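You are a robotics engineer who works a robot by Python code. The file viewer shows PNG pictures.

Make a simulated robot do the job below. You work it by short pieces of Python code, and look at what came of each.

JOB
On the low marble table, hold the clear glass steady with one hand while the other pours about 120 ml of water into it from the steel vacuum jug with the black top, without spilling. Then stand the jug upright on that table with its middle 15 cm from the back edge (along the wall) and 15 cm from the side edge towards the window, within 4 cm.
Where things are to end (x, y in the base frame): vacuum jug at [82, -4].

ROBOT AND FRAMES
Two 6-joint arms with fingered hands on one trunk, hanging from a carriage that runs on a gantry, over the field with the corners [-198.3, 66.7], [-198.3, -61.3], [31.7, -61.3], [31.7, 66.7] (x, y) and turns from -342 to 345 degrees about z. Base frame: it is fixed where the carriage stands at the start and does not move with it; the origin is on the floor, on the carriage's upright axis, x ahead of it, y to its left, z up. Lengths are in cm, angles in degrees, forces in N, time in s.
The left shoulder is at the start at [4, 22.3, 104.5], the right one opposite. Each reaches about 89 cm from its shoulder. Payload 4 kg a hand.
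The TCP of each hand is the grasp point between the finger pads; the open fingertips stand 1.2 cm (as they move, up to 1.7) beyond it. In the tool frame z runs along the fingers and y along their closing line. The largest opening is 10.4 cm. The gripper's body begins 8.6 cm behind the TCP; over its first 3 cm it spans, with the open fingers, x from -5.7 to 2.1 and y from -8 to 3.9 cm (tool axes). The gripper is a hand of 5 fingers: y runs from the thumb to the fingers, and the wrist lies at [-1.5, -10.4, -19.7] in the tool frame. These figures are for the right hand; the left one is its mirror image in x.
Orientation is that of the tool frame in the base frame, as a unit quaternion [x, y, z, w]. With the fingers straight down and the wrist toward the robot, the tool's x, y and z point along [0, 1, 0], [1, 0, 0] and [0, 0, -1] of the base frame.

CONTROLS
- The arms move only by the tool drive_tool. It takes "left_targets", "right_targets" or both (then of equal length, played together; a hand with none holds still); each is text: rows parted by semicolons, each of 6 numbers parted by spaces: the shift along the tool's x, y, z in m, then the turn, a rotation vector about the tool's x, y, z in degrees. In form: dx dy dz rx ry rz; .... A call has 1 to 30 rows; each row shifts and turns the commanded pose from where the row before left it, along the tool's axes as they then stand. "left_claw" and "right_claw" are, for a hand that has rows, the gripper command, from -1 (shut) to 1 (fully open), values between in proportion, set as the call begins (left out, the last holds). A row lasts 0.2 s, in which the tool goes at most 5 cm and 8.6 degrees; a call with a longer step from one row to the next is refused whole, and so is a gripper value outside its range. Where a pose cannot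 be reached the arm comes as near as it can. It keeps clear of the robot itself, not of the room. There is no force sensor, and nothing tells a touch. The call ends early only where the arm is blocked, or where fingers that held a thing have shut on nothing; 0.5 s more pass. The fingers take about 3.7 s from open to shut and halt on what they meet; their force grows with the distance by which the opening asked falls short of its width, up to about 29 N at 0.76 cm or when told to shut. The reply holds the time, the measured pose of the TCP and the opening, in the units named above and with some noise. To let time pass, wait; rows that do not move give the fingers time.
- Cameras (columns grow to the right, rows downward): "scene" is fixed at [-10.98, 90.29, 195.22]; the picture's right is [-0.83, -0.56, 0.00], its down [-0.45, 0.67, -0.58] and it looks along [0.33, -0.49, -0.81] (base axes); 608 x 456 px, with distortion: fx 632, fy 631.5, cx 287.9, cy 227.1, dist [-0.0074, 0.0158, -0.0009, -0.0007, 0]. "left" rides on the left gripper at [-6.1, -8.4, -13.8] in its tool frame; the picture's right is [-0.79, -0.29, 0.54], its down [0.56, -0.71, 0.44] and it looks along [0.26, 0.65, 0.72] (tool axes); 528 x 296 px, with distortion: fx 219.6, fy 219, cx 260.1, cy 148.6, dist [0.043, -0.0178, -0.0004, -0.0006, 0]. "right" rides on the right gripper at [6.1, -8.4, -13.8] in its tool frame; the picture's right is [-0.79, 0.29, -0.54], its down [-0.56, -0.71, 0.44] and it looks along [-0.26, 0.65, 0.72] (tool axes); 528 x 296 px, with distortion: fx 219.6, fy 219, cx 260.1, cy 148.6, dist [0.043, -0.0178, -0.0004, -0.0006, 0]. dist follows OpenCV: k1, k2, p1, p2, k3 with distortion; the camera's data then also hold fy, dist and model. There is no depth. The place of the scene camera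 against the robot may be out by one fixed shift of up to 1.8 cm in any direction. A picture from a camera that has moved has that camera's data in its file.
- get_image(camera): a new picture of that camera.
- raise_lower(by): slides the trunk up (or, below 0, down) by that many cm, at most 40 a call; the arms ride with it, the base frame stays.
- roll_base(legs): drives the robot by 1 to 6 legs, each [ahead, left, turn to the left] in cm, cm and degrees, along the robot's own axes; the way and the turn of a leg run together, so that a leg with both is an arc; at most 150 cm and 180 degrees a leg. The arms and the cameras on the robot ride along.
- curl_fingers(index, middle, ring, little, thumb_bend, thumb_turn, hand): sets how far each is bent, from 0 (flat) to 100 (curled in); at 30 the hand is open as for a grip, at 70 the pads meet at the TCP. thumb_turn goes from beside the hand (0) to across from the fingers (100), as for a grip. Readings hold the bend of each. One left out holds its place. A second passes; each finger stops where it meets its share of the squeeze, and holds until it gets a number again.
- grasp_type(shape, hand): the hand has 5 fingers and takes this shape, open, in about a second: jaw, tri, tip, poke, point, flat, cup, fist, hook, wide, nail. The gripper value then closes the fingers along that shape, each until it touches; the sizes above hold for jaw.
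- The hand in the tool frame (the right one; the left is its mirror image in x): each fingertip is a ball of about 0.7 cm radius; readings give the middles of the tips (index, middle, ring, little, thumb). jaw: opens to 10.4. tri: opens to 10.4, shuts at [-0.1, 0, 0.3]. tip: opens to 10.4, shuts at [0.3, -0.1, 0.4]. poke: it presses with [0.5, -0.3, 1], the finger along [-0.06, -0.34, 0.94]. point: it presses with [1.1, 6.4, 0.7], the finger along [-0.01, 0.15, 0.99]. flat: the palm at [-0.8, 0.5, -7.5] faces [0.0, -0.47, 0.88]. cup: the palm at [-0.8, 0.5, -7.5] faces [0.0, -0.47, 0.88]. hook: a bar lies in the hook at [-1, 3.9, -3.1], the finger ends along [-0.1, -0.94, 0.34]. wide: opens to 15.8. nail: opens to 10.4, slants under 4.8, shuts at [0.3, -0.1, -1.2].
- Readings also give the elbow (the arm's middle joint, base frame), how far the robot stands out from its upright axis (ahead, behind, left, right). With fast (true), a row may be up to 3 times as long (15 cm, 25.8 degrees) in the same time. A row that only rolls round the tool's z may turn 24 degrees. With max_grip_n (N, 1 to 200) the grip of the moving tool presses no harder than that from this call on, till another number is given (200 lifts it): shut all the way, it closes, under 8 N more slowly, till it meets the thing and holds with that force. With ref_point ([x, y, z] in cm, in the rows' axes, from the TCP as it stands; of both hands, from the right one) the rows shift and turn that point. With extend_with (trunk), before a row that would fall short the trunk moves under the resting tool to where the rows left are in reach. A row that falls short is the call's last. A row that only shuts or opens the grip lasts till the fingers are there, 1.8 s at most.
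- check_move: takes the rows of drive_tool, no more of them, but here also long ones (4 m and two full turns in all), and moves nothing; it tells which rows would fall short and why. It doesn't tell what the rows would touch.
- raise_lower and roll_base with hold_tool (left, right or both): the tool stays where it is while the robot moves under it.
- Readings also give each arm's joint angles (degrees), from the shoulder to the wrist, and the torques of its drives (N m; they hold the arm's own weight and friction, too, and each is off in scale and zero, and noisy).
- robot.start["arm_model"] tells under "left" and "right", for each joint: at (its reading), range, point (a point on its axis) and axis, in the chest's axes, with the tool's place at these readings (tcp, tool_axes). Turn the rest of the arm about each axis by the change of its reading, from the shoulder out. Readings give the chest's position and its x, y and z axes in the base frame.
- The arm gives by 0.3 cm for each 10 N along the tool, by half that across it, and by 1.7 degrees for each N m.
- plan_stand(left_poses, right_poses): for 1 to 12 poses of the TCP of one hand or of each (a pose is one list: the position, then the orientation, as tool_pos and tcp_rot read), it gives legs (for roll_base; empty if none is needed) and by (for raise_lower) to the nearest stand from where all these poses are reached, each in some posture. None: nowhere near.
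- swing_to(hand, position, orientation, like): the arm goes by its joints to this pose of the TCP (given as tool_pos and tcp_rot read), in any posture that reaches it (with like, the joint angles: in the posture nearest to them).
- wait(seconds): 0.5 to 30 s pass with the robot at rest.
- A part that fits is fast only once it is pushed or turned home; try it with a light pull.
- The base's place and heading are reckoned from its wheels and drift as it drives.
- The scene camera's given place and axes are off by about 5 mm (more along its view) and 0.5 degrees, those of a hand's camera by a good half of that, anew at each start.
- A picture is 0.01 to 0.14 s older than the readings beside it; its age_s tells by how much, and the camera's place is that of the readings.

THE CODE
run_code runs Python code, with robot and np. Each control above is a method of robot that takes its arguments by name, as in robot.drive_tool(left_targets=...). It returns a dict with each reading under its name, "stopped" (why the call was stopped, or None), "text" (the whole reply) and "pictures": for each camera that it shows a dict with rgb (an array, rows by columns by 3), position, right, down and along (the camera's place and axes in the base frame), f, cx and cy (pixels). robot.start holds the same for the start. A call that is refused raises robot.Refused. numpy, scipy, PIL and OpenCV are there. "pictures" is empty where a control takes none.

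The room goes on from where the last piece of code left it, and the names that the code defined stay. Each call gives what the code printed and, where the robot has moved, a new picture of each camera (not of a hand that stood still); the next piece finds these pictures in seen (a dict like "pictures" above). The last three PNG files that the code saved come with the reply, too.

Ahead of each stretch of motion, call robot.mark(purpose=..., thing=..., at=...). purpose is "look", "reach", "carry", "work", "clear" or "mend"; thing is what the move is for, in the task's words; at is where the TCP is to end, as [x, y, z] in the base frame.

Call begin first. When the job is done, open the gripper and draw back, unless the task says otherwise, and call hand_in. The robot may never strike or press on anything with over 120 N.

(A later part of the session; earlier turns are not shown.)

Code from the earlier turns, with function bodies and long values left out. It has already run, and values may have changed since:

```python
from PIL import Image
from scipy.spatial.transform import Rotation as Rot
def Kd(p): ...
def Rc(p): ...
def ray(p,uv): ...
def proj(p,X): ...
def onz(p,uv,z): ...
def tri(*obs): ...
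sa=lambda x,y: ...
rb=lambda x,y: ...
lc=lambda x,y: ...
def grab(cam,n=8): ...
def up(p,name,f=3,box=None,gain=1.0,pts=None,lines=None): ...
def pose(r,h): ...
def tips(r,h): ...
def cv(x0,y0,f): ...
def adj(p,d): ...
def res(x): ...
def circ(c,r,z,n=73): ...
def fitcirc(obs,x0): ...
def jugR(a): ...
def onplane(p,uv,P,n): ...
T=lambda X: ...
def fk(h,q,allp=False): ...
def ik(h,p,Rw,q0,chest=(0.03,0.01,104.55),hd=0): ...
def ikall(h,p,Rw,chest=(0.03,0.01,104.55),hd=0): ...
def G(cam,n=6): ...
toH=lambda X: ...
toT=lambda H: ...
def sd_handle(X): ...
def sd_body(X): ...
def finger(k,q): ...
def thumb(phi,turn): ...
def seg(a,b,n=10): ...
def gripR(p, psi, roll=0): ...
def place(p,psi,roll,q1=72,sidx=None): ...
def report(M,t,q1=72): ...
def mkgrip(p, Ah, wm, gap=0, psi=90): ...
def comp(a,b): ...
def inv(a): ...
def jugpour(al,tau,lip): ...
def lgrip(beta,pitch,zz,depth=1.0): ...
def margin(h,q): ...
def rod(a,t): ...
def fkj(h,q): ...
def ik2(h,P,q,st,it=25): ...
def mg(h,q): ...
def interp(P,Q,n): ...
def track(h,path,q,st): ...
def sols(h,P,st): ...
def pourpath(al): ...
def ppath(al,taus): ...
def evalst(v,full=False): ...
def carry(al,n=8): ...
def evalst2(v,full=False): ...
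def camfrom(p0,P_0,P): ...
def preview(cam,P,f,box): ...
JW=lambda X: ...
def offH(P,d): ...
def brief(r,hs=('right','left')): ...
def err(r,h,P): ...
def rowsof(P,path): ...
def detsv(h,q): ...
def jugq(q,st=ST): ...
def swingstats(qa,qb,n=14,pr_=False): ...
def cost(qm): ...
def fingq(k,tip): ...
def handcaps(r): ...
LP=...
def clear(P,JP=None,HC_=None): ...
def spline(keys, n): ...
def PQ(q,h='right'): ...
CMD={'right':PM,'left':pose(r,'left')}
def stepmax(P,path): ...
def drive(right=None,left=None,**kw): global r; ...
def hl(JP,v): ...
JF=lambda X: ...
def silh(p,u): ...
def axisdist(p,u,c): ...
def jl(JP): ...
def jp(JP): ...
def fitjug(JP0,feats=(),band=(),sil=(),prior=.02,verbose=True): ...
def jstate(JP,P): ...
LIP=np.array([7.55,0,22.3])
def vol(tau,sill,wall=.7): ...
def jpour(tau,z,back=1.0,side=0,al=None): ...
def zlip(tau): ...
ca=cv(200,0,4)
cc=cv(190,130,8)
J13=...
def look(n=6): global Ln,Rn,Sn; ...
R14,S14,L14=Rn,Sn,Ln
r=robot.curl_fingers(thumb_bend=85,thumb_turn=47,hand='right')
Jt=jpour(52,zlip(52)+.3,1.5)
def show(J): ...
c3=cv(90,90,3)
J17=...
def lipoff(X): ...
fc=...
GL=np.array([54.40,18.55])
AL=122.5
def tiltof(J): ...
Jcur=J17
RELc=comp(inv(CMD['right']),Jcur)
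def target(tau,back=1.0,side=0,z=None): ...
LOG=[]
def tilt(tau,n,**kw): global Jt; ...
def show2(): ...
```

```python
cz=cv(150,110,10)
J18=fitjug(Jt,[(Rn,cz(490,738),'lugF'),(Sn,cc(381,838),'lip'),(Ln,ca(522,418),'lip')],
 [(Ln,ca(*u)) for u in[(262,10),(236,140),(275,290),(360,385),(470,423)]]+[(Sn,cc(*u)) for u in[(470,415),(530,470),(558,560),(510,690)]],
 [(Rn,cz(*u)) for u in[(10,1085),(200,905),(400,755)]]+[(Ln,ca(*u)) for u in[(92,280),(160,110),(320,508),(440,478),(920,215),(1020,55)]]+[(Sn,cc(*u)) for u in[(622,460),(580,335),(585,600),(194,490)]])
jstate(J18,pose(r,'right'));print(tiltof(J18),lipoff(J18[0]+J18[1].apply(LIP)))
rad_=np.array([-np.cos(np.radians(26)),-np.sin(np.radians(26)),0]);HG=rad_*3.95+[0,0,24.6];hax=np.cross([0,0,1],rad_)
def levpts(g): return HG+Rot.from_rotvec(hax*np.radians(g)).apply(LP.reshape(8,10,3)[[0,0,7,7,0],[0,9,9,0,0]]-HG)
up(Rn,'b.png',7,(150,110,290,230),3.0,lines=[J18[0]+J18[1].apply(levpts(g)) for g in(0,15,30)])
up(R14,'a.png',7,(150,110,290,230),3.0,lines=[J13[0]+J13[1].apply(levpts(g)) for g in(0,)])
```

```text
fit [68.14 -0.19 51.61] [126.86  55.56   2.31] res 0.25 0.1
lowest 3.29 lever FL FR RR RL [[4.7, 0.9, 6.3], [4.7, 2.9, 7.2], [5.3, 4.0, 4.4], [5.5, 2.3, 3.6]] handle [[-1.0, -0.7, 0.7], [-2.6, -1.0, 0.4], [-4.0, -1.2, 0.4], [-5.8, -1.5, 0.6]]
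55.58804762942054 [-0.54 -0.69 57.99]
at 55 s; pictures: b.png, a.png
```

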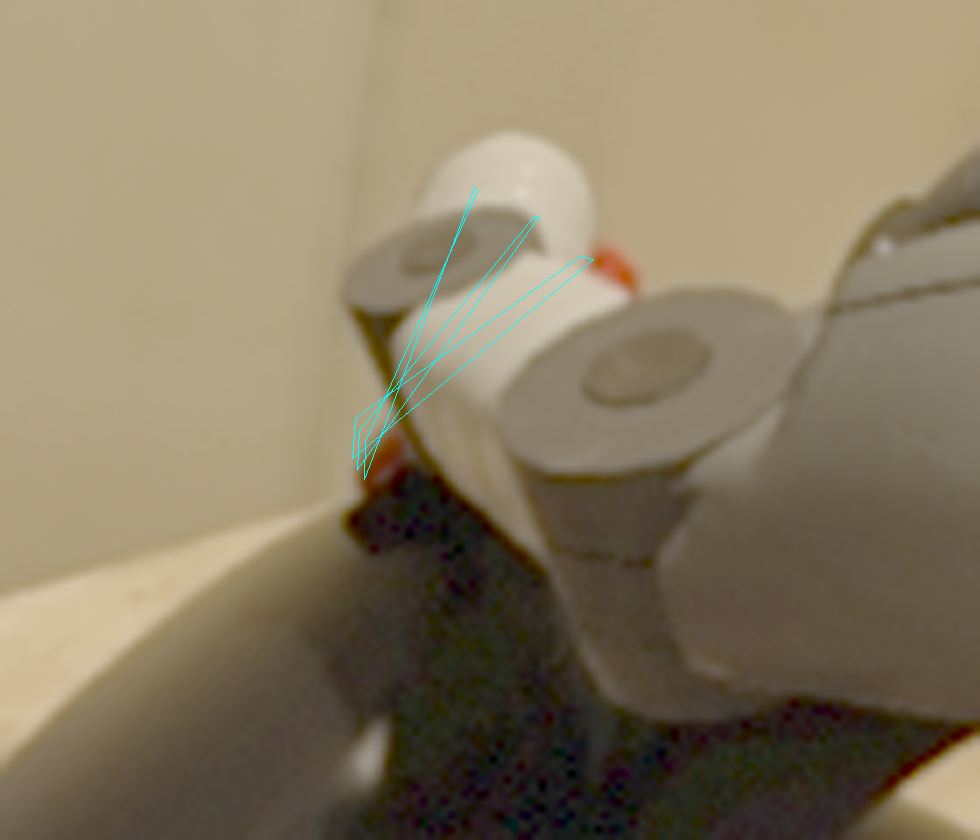

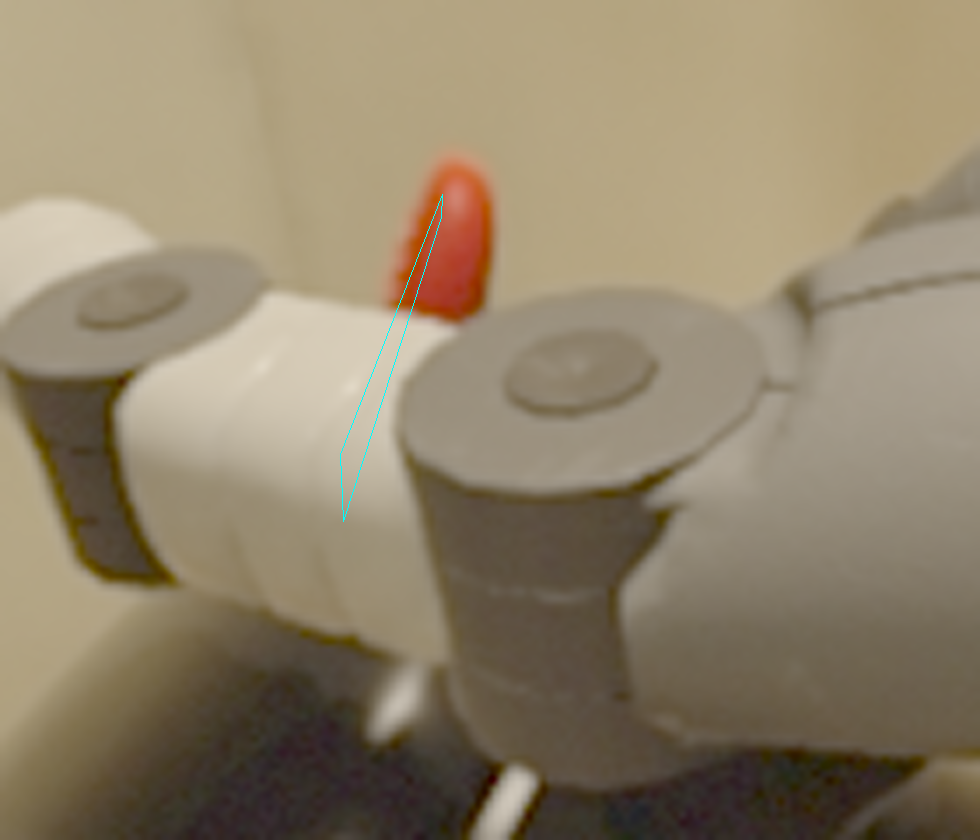

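```python
RELc=comp(inv(CMD['right']),J18);L18,S18=Ln,Sn
tilt(60,5);look(2);brief(r,['right']);print(toH(r['right_fingertips']).round(2).tolist());show2()
```

```text
t 56.9 stopped None chest [-0.1, 28.19, 87.04]
  right [62.1, 13.76, 65.51] [34.5, 8.2, 0.0, 100.6, 54.8, -83.5, -12.0] tq [27.26, 3.16, 0.03, 10.87, 0.53, 2.52, -0.27] bend [70.0, 100.0, 99.0, 100.0, 83.0, 49.0] 3.61
[[0.55, 4.08, 6.8], [-1.0, -0.53, 2.29], [-2.71, -0.25, 1.69], [-3.94, -2.21, 1.79], [4.84, 3.04, 4.11]]
at 57 s; pictures: scene, right, a.png, c.png
```

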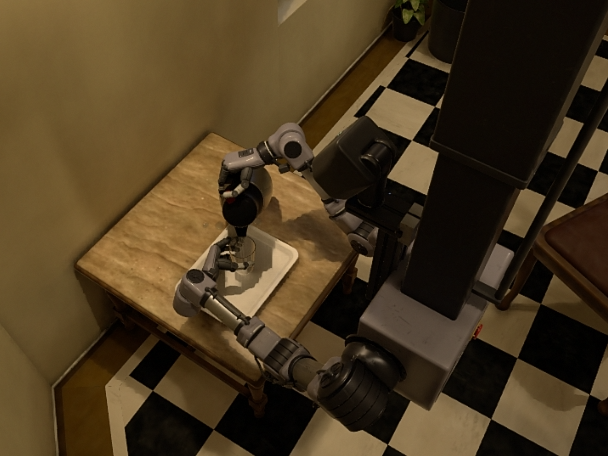

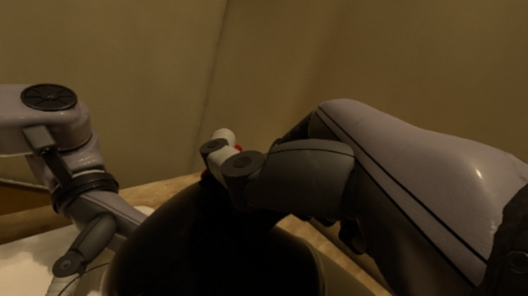

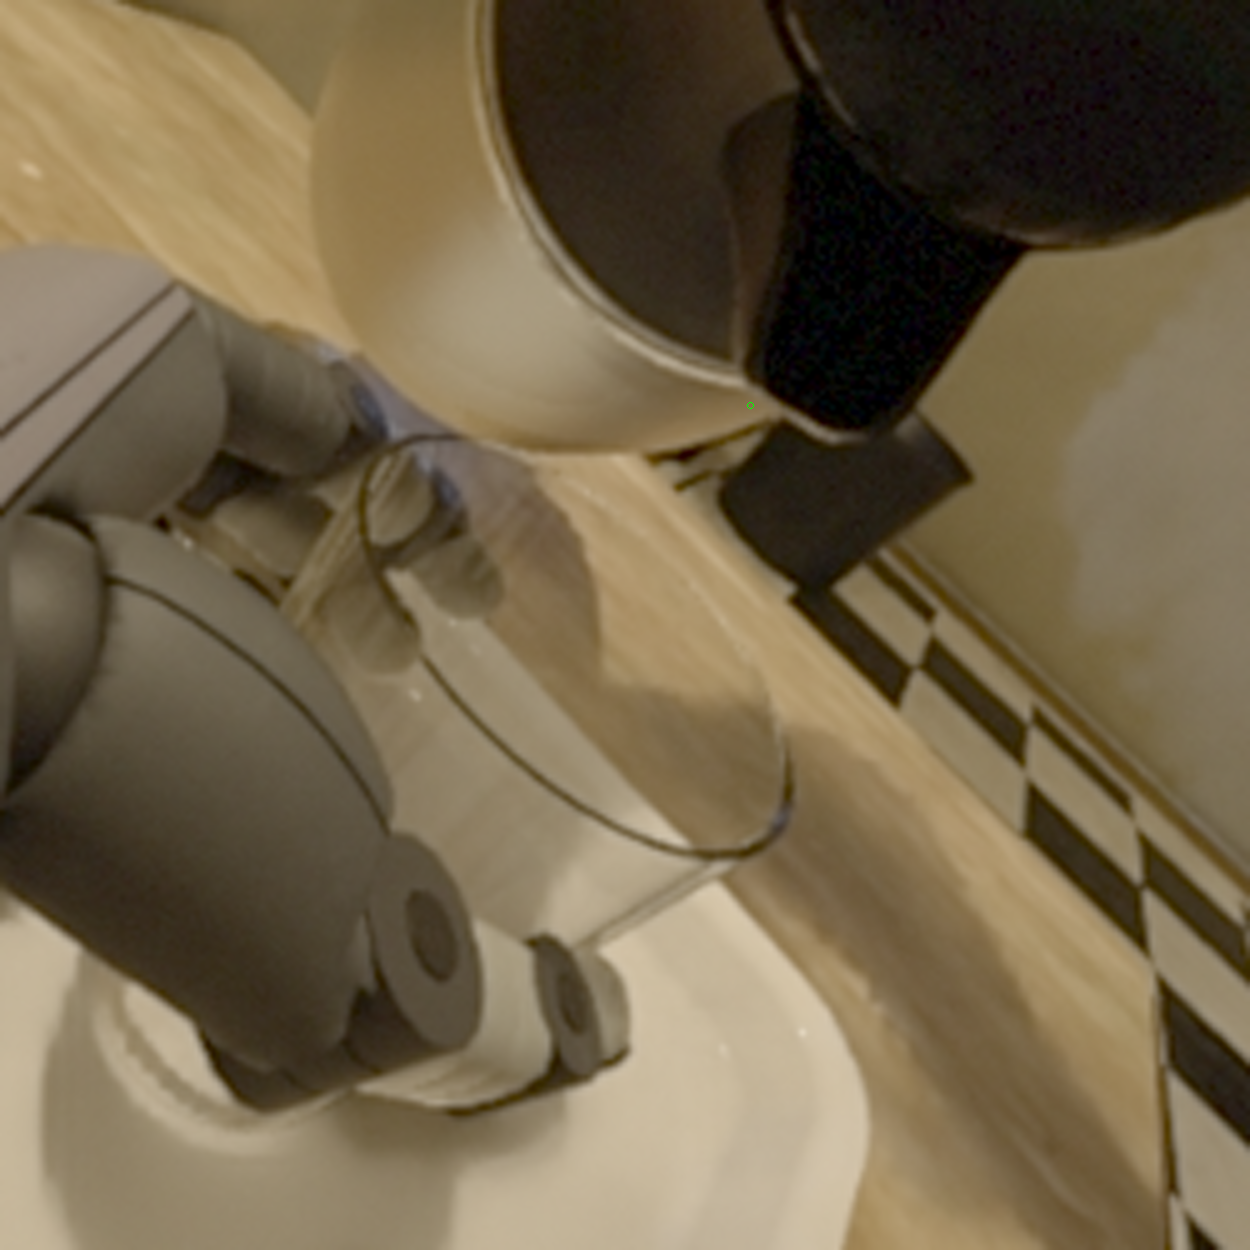

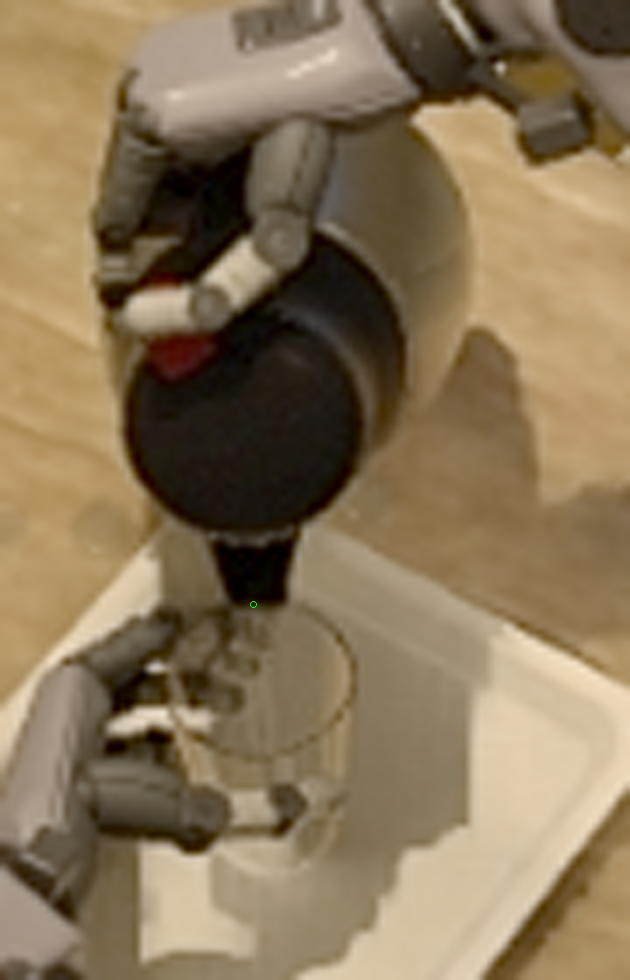

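```python
L19,S19=Ln,Sn
tilt(63.5,5,back=1.4);look(2);brief(r,['right']);print(toH(r['right_fingertips']).round(2).tolist());show2()
```

```text
t 58.4 stopped None chest [-0.11, 28.19, 87.04]
  right [61.98, 13.78, 64.89] [33.6, 6.7, 0.0, 101.9, 51.1, -84.1, -14.3] tq [26.09, 2.58, 0.31, 11.17, 0.35, 2.58, -0.34] bend [70.0, 100.0, 100.0, 100.0, 85.0, 49.0] 3.62
[[0.55, 4.08, 6.8], [-1.0, -0.53, 2.29], [-2.62, -0.83, 1.84], [-3.94, -2.21, 1.79], [4.84, 3.04, 4.11]]
at 58 s; pictures: scene, right, a.png, c.png
```

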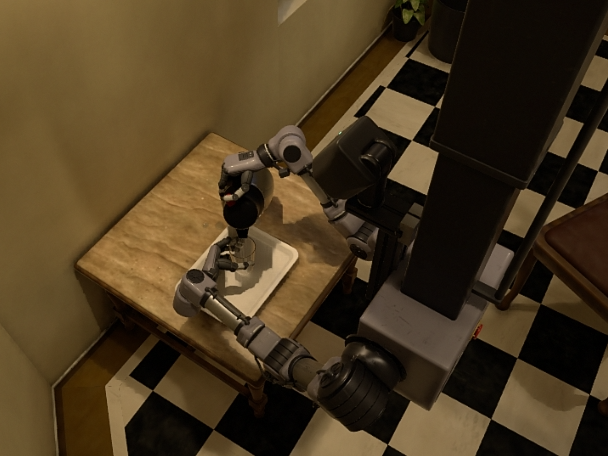

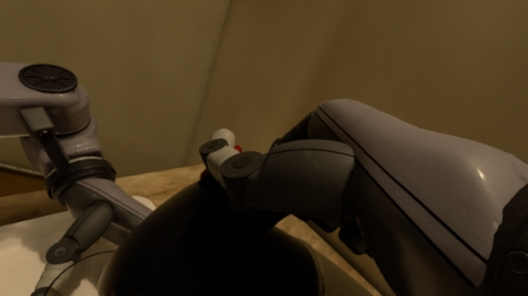

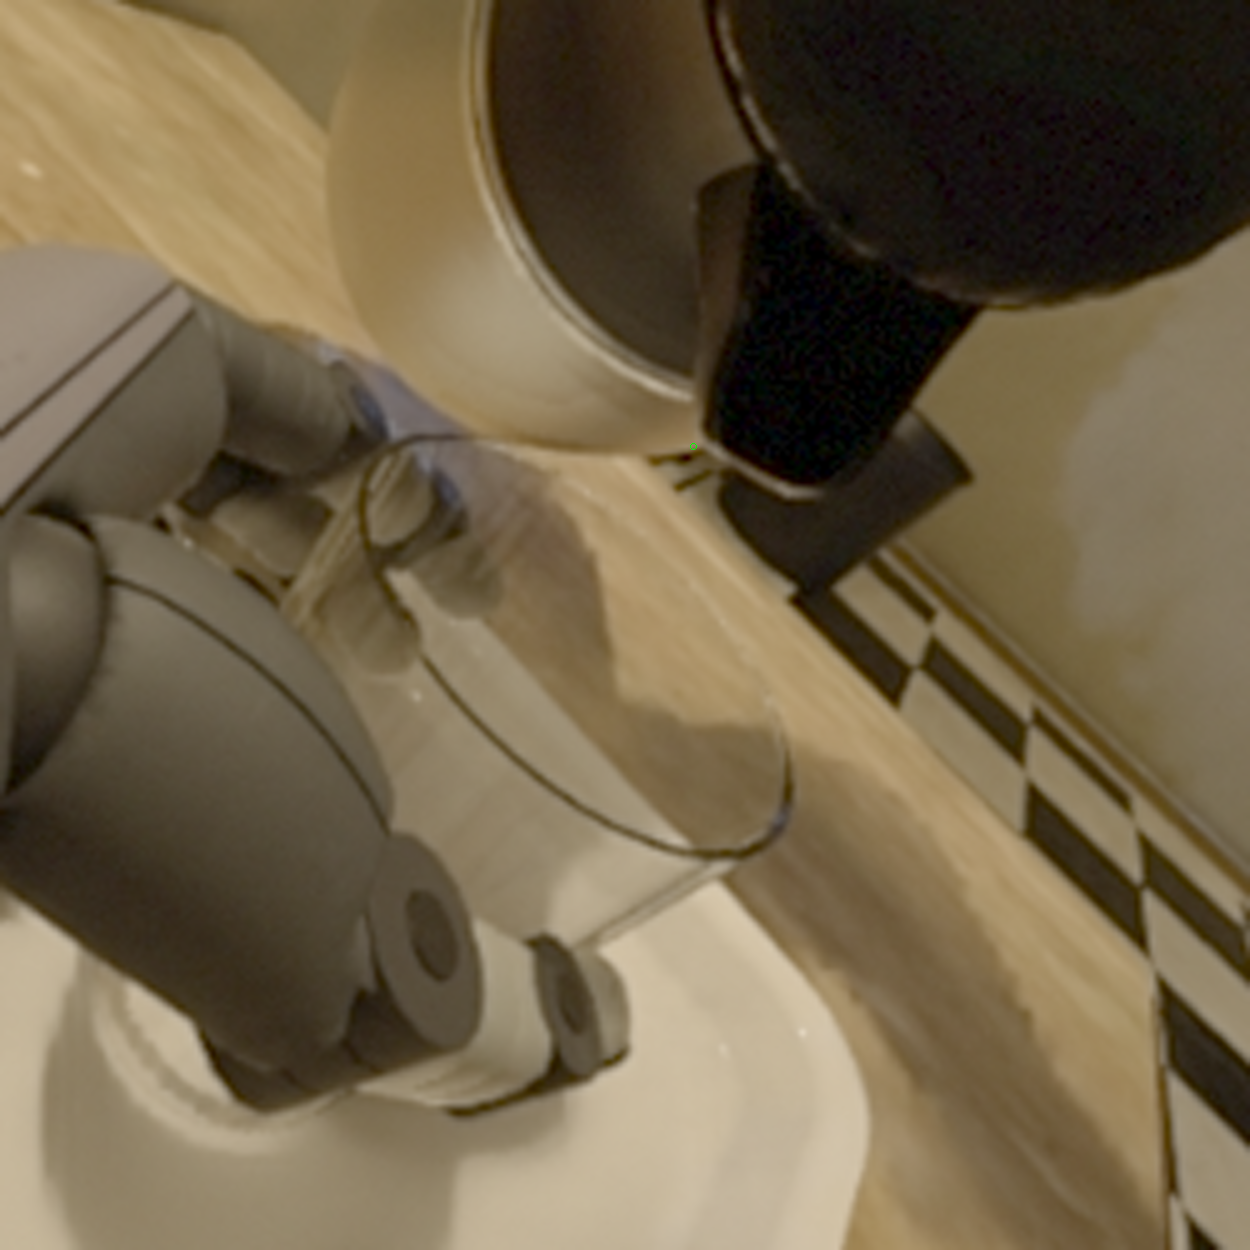

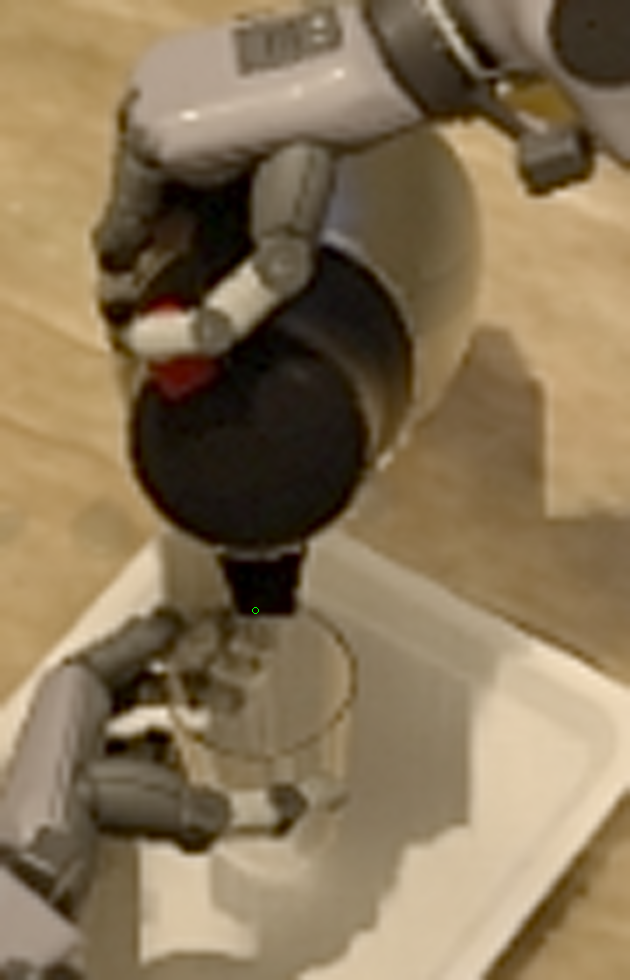

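```python
c5L=cv(170,40,5);c7S=cv(205,150,7)
print(lipoff(tri((Ln,c5L(750,470)),(Sn,c7S(266,614)))[0]))
L20,S20,R20=G('left',8),G('scene',8),G('right',6)
tilt(66.5,5,back=1.4,side=-.3);look(2);brief(r,['right']);print(toH(r['right_fingertips']).round(2).tolist());show2()
```

```text
[-0.91  0.53 56.2 ]
t 59.9 stopped None chest [-0.12, 28.2, 87.04]
  right [62.0, 14.37, 65.17] [33.8, 4.6, 0.0, 103.0, 47.6, -85.4, -16.2] tq [26.23, 2.31, 0.35, 11.08, 0.16, 2.35, -0.4] bend [70.0, 100.0, 100.0, 100.0, 84.0, 49.0] 3.62
[[0.55, 4.08, 6.8], [-1.0, -0.53, 2.29], [-2.62, -1.3, 1.84], [-3.94, -2.21, 1.79], [4.84, 3.04, 4.11]]
at 60 s; pictures: scene, right, a.png, c.png
```

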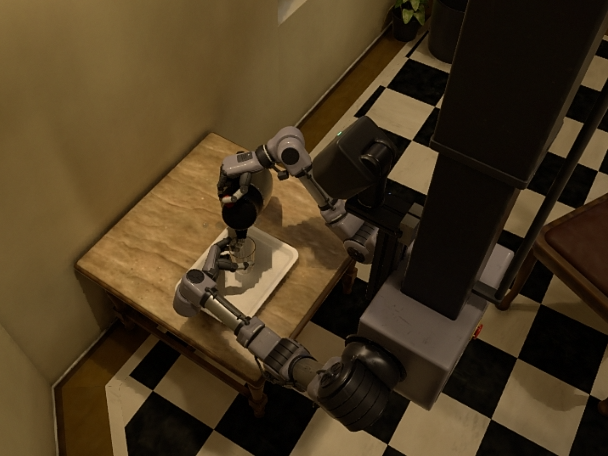

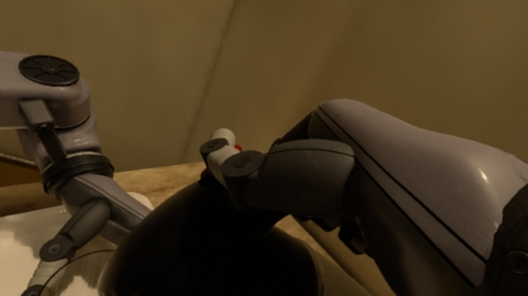

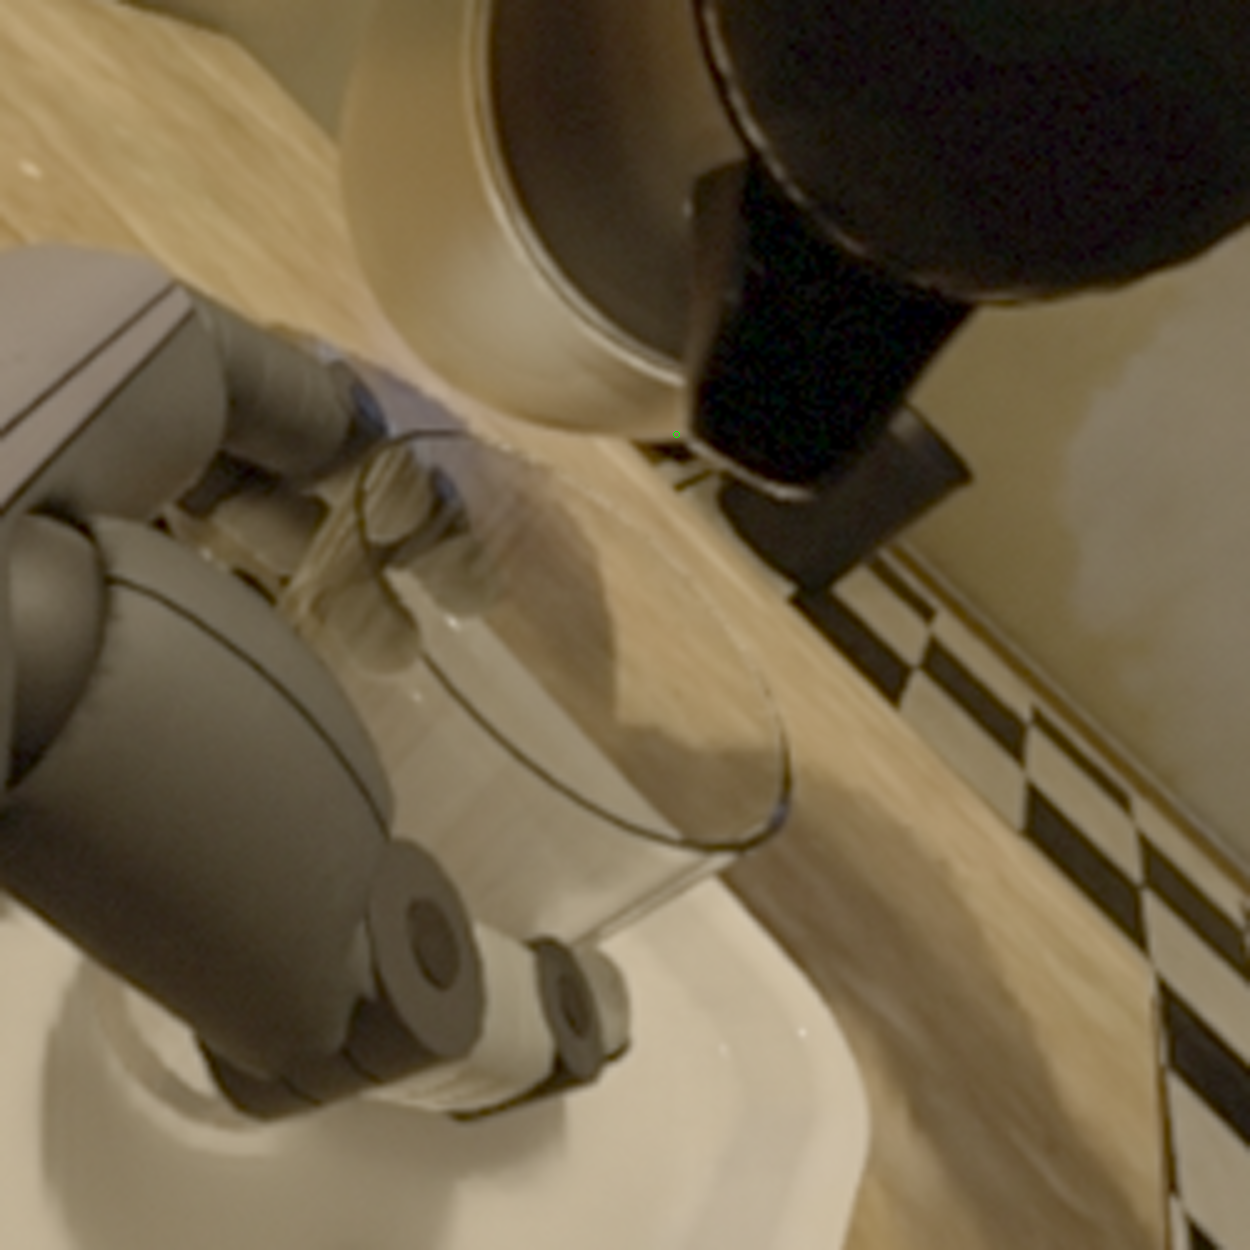

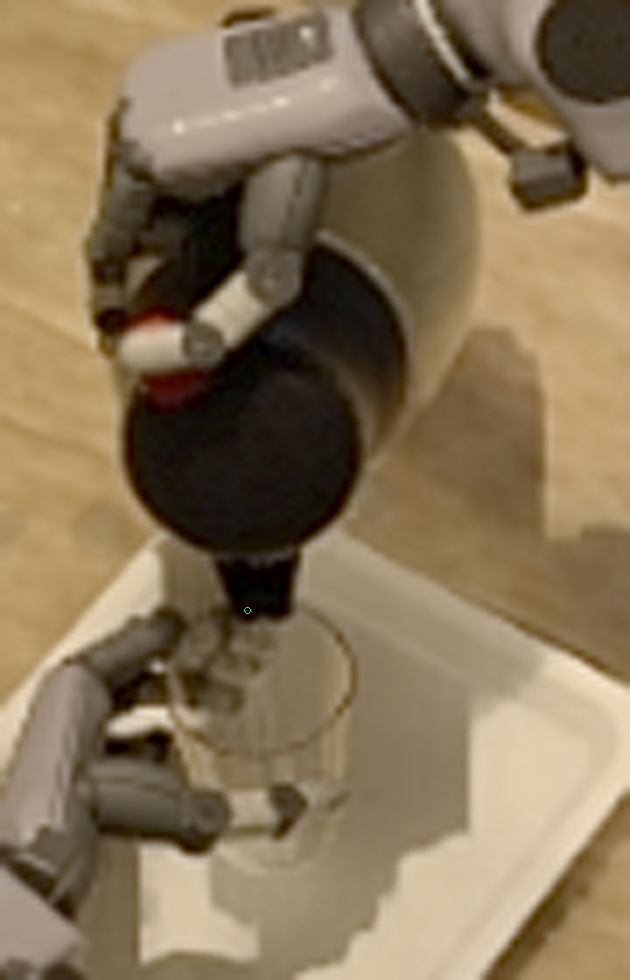

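```python
L21,S21,R21=G('left',6),G('scene',6),G('right',6)
def show3():
    lip=Jt[0]+Jt[1].apply(LIP)
    up(Ln,'a.png',6,(175,90,375,285),1.7,pts=[lip])
    up(Sn,'c1.png',9,(210,205,280,290),1.5,pts=[lip]);up(Rn,'c2.png',6,(0,200,130,296),2.0)
    a,b=Image.open('c1.png'),Image.open('c2.png');im=Image.new('RGB',(a.width+b.width,a.height));im.paste(a,(0,0));im.paste(b,(a.width,0))
    import os;os.remove('c1.png');os.remove('c2.png');im.save('c.png')
tilt(69.5,5,back=1.5,side=-.5);look(2);brief(r,['right']);print(toH(r['right_fingertips']).round(2).tolist());show3()
```

```text
t 64.2 stopped None chest [-0.1, 28.19, 87.04]
  right [62.04, 14.84, 65.57] [34.1, 2.3, 0.0, 104.1, 43.8, -86.6, -18.0] tq [25.68, 1.69, -0.47, 11.29, 0.13, 2.36, -0.46] bend [70.0, 100.0, 99.0, 100.0, 84.0, 49.0] 3.65
[[0.55, 4.08, 6.8], [-1.0, -0.53, 2.29], [-2.62, -0.56, 1.85], [-3.94, -2.21, 1.79], [4.84, 3.04, 4.11]]
at 64 s; pictures: scene, right, a.png, c.png
```

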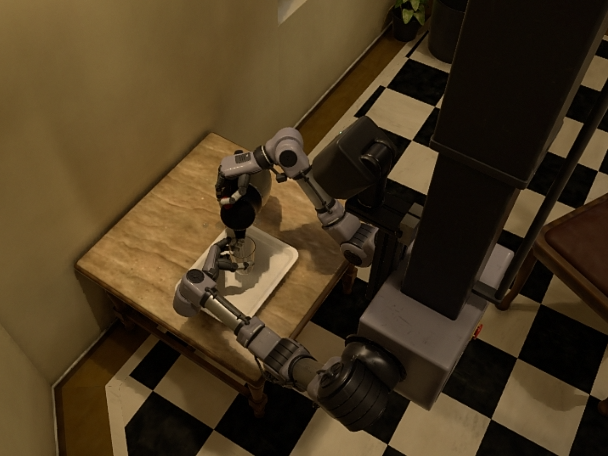

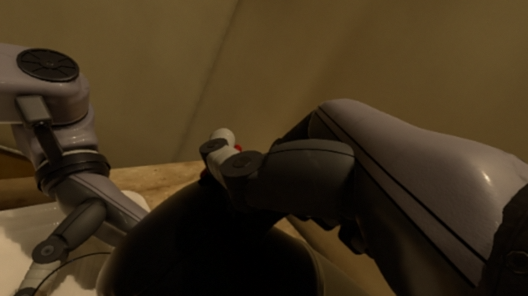

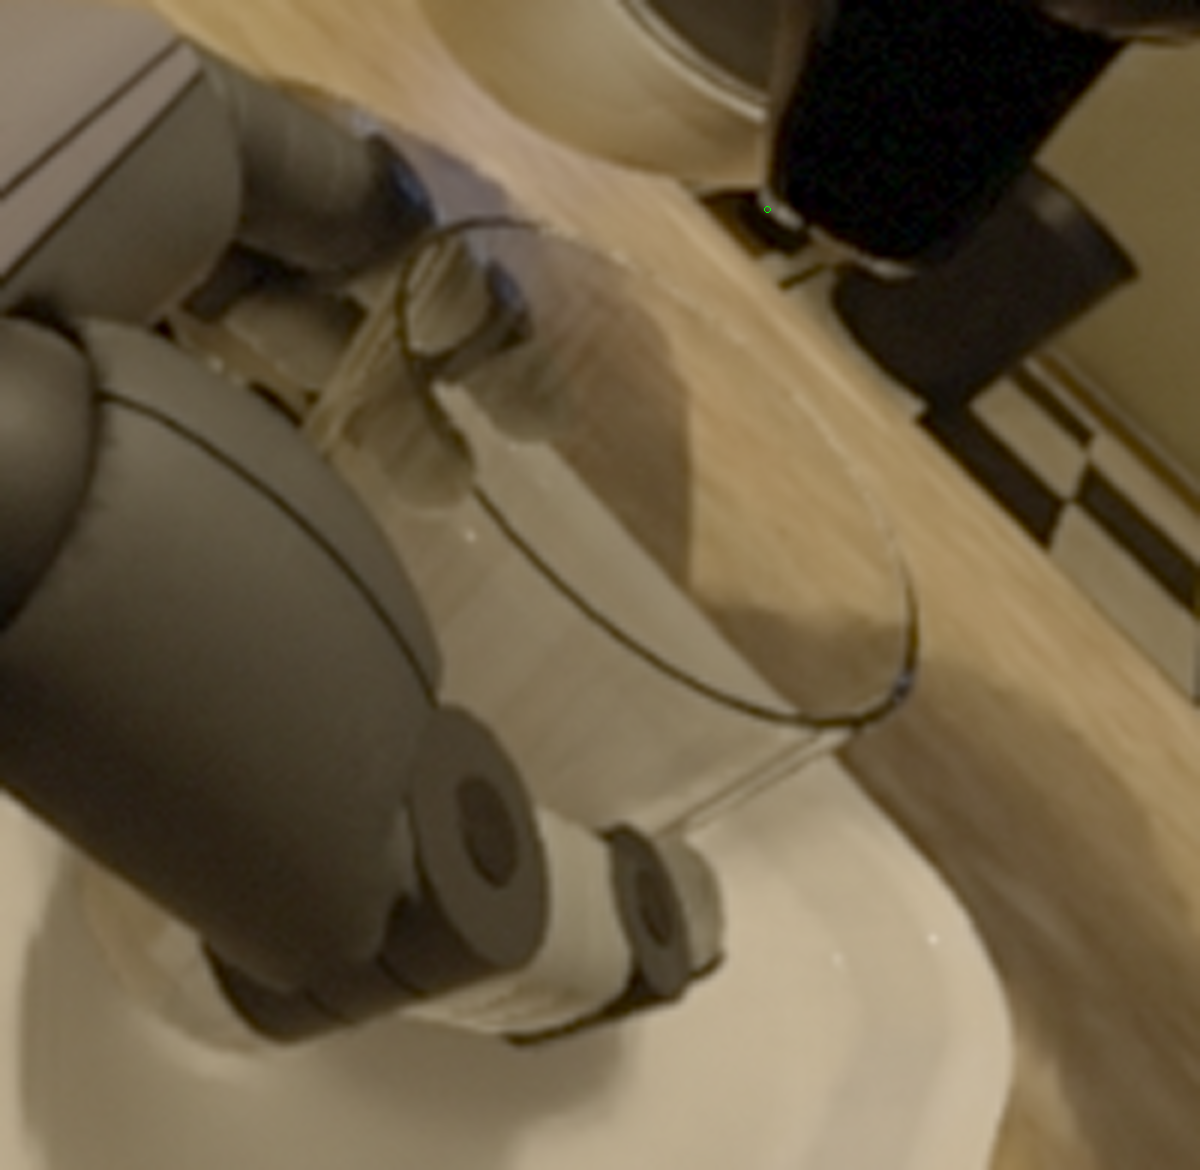

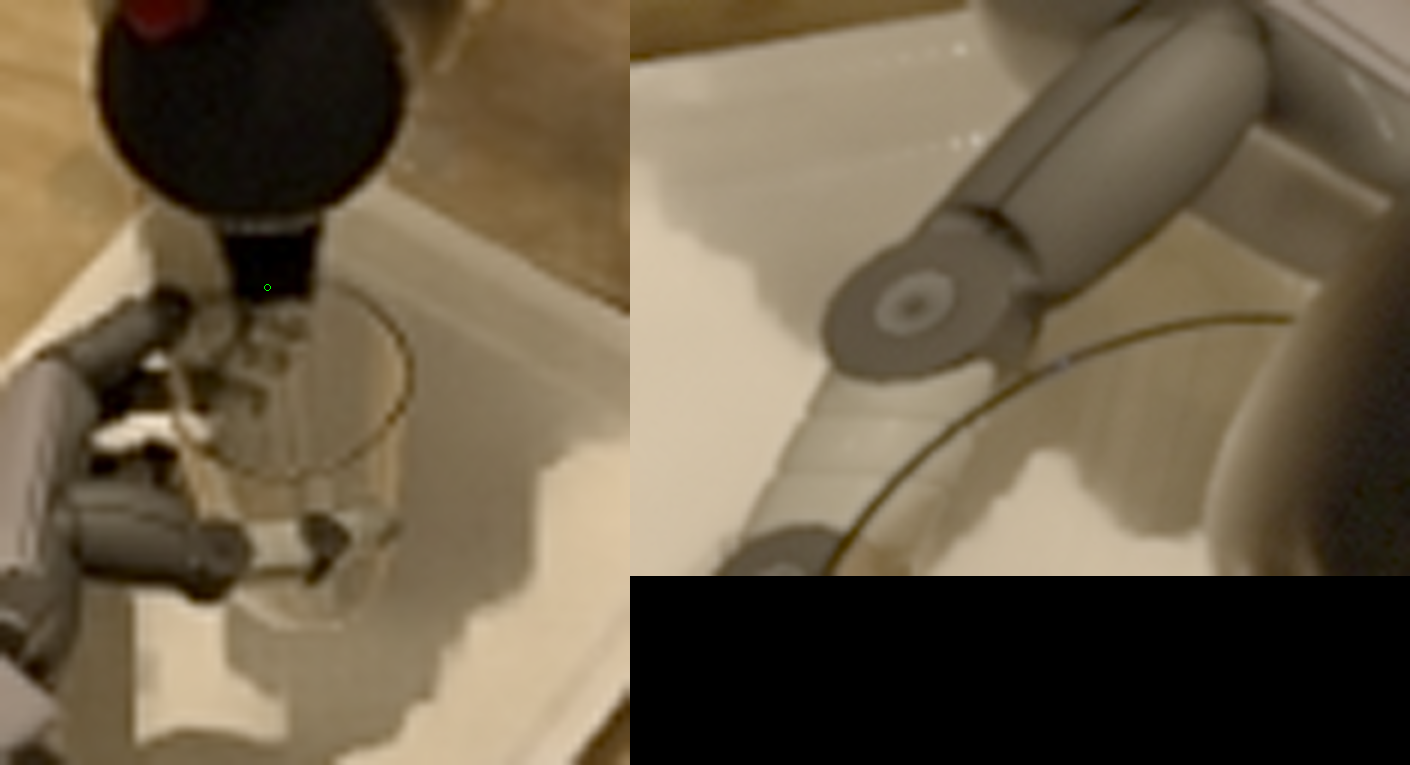

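```python
look(8);L22,S22,R22=Ln,Sn,Rn
def strip(ps,name,f,box,gain):
    ims=[]
    for p in ps:
        up(p,'t.png',f,box,gain);ims.append(np.array(Image.open('t.png')))
    import os;os.remove('t.png');Image.fromarray(np.hstack(ims)).save(name)
strip([S20,S21,S22],'c.png',11,(222,228,266,286),1.2)
up(Ln,'a.png',4,(200,0,528,296),2.0)
up(Sn,'b.png',8,(190,130,330,290),1.8)
```

```text
at 64 s; pictures: c.png, a.png, b.png
```

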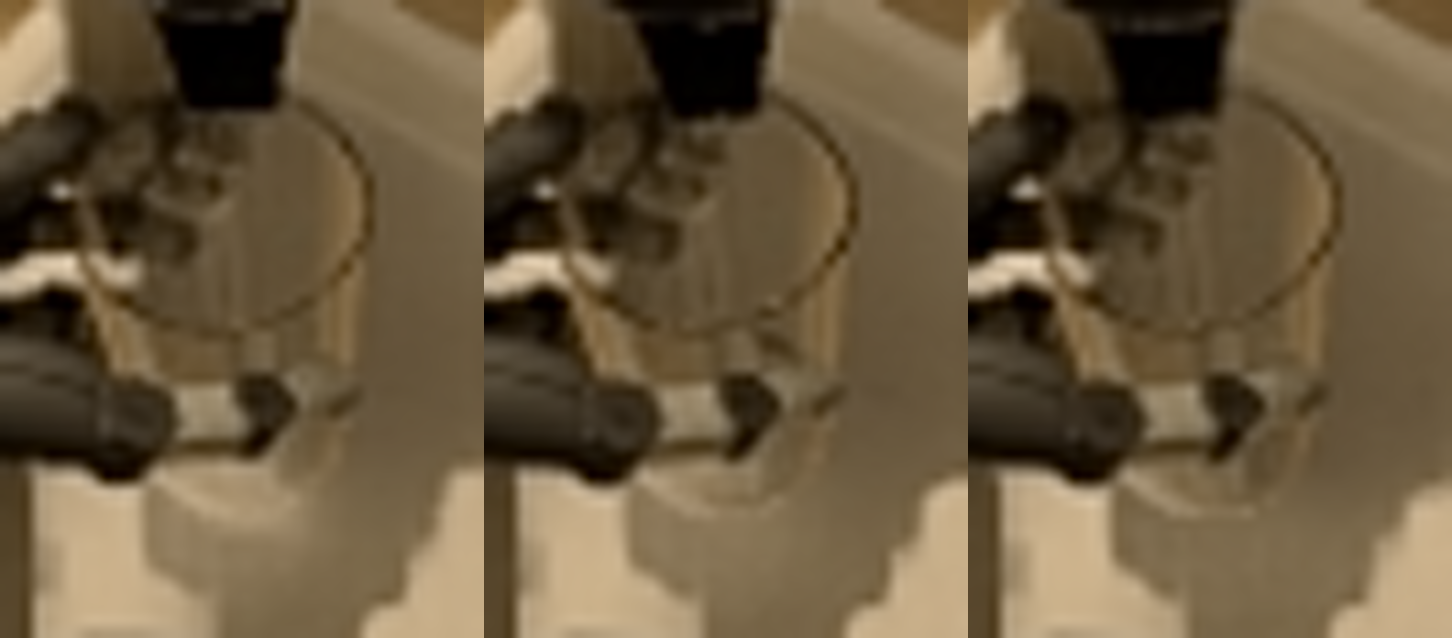

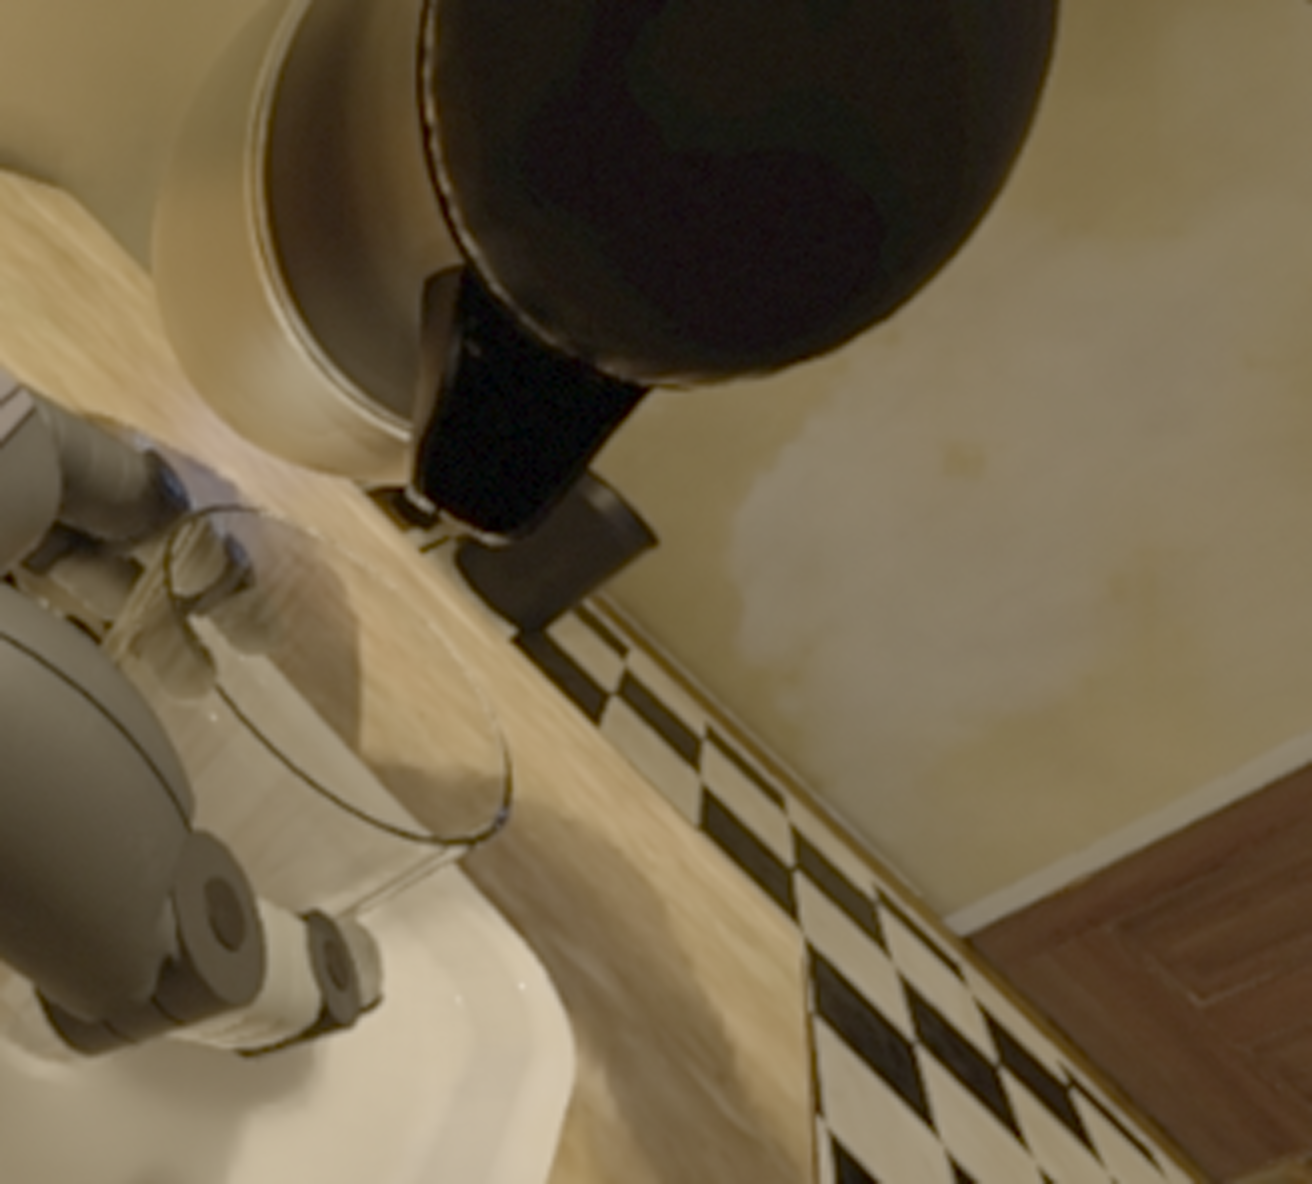

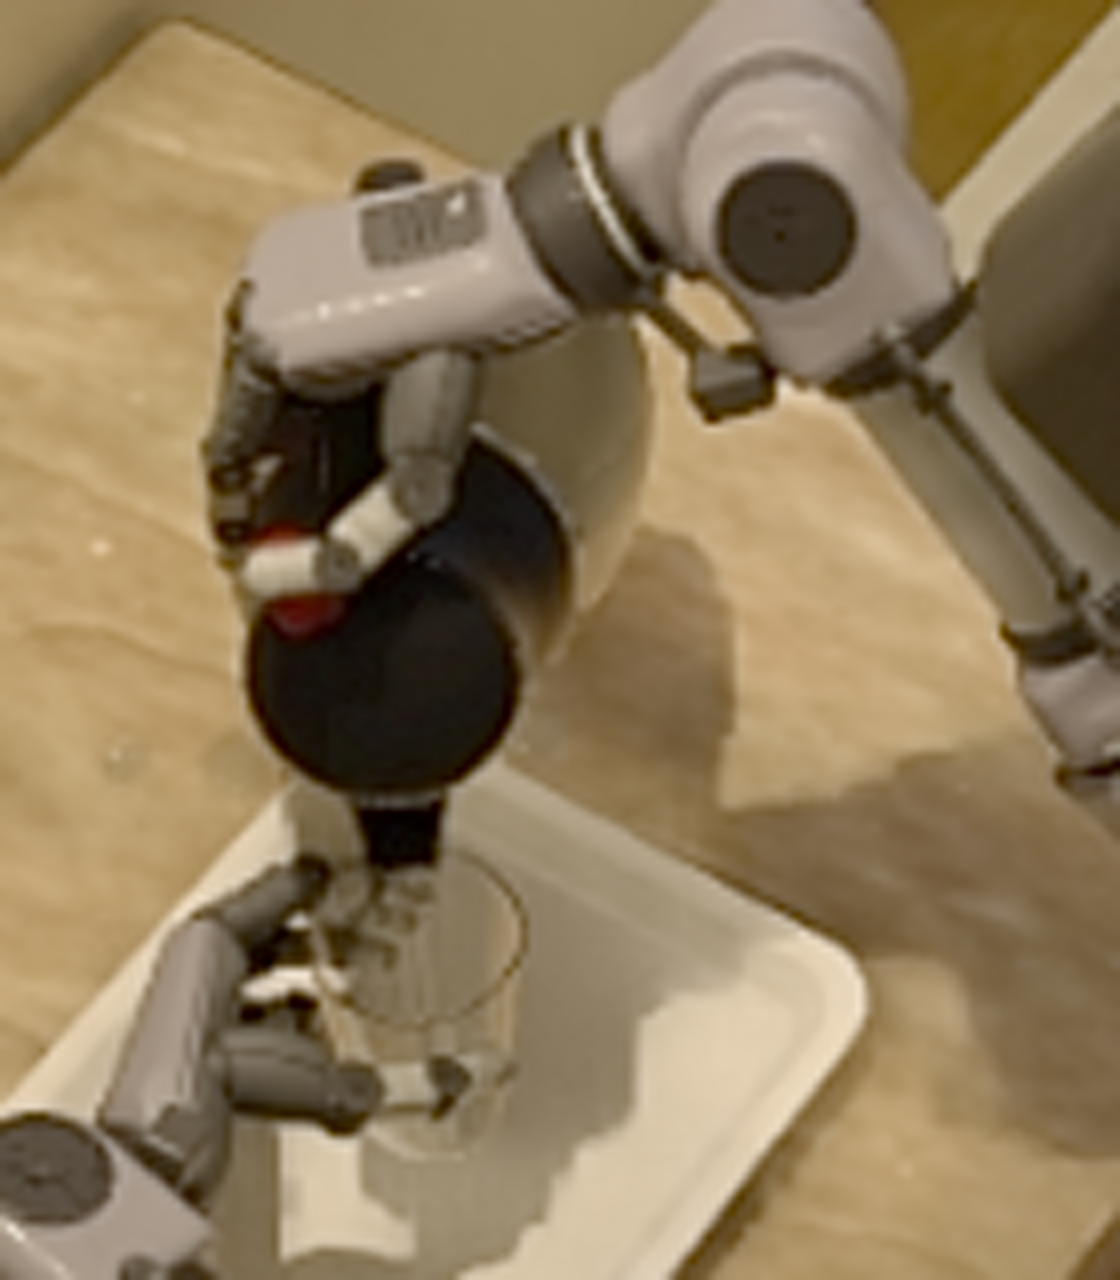

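```python
J22=fitjug(Jt,[(Sn,cc(402,866),'lip'),(Ln,ca(455,522),'lip'),(Sn,cc(390,180),'hend')],
 [(Ln,ca(*u)) for u in[(297,10),(257,130),(262,260),(320,365),(400,430)]]+[(Sn,cc(*u)) for u in[(480,428),(540,475),(575,560)]],
 [(Ln,ca(*u)) for u in[(153,260),(200,90),(200,400),(330,473),(900,305),(1040,110)]]+[(Sn,cc(*u)) for u in[(655,420),(635,530),(590,605),(520,690),(248,680)]])
jstate(J22,pose(r,'right'));print(tiltof(J22),lipoff(J22[0]+J22[1].apply(LIP)))
tilt(72.5,5,back=1.5,side=-.5);look(5);brief(r,['right']);print(toH(r['right_fingertips']).round(2).tolist());show3()
```

```text
fit [67.63 -1.76 54.26] [133.42  66.24  11.09] res 0.36 0.11
lowest 5.32 lever FL FR RR RL [[4.8, 0.9, 6.2], [4.8, 2.8, 7.2], [5.2, 4.0, 4.4], [5.4, 2.3, 3.5]] handle [[-1.0, -0.7, 1.0], [-2.6, -1.0, 0.6], [-4.0, -1.2, 0.7], [-5.8, -1.6, 0.9]]
66.71218045848521 [-0.77 -0.09 56.17]
t 65.7 stopped None chest [-0.11, 28.19, 87.04]
  right [61.72, 15.32, 65.69] [34.0, 0.4, 0.0, 105.5, 40.6, -88.3, -20.0] tq [26.39, 1.31, -0.7, 11.02, -0.05, 2.43, -0.58] bend [70.0, 100.0, 98.0, 100.0, 83.0, 49.0] 3.63
[[0.55, 4.08, 6.8], [-1.0, -0.53, 2.29], [-2.68, -0.24, 1.85], [-3.94, -2.21, 1.79], [5.07, 3.12, 4.13]]
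at 67 s; pictures: scene, right, a.png, c.png
```

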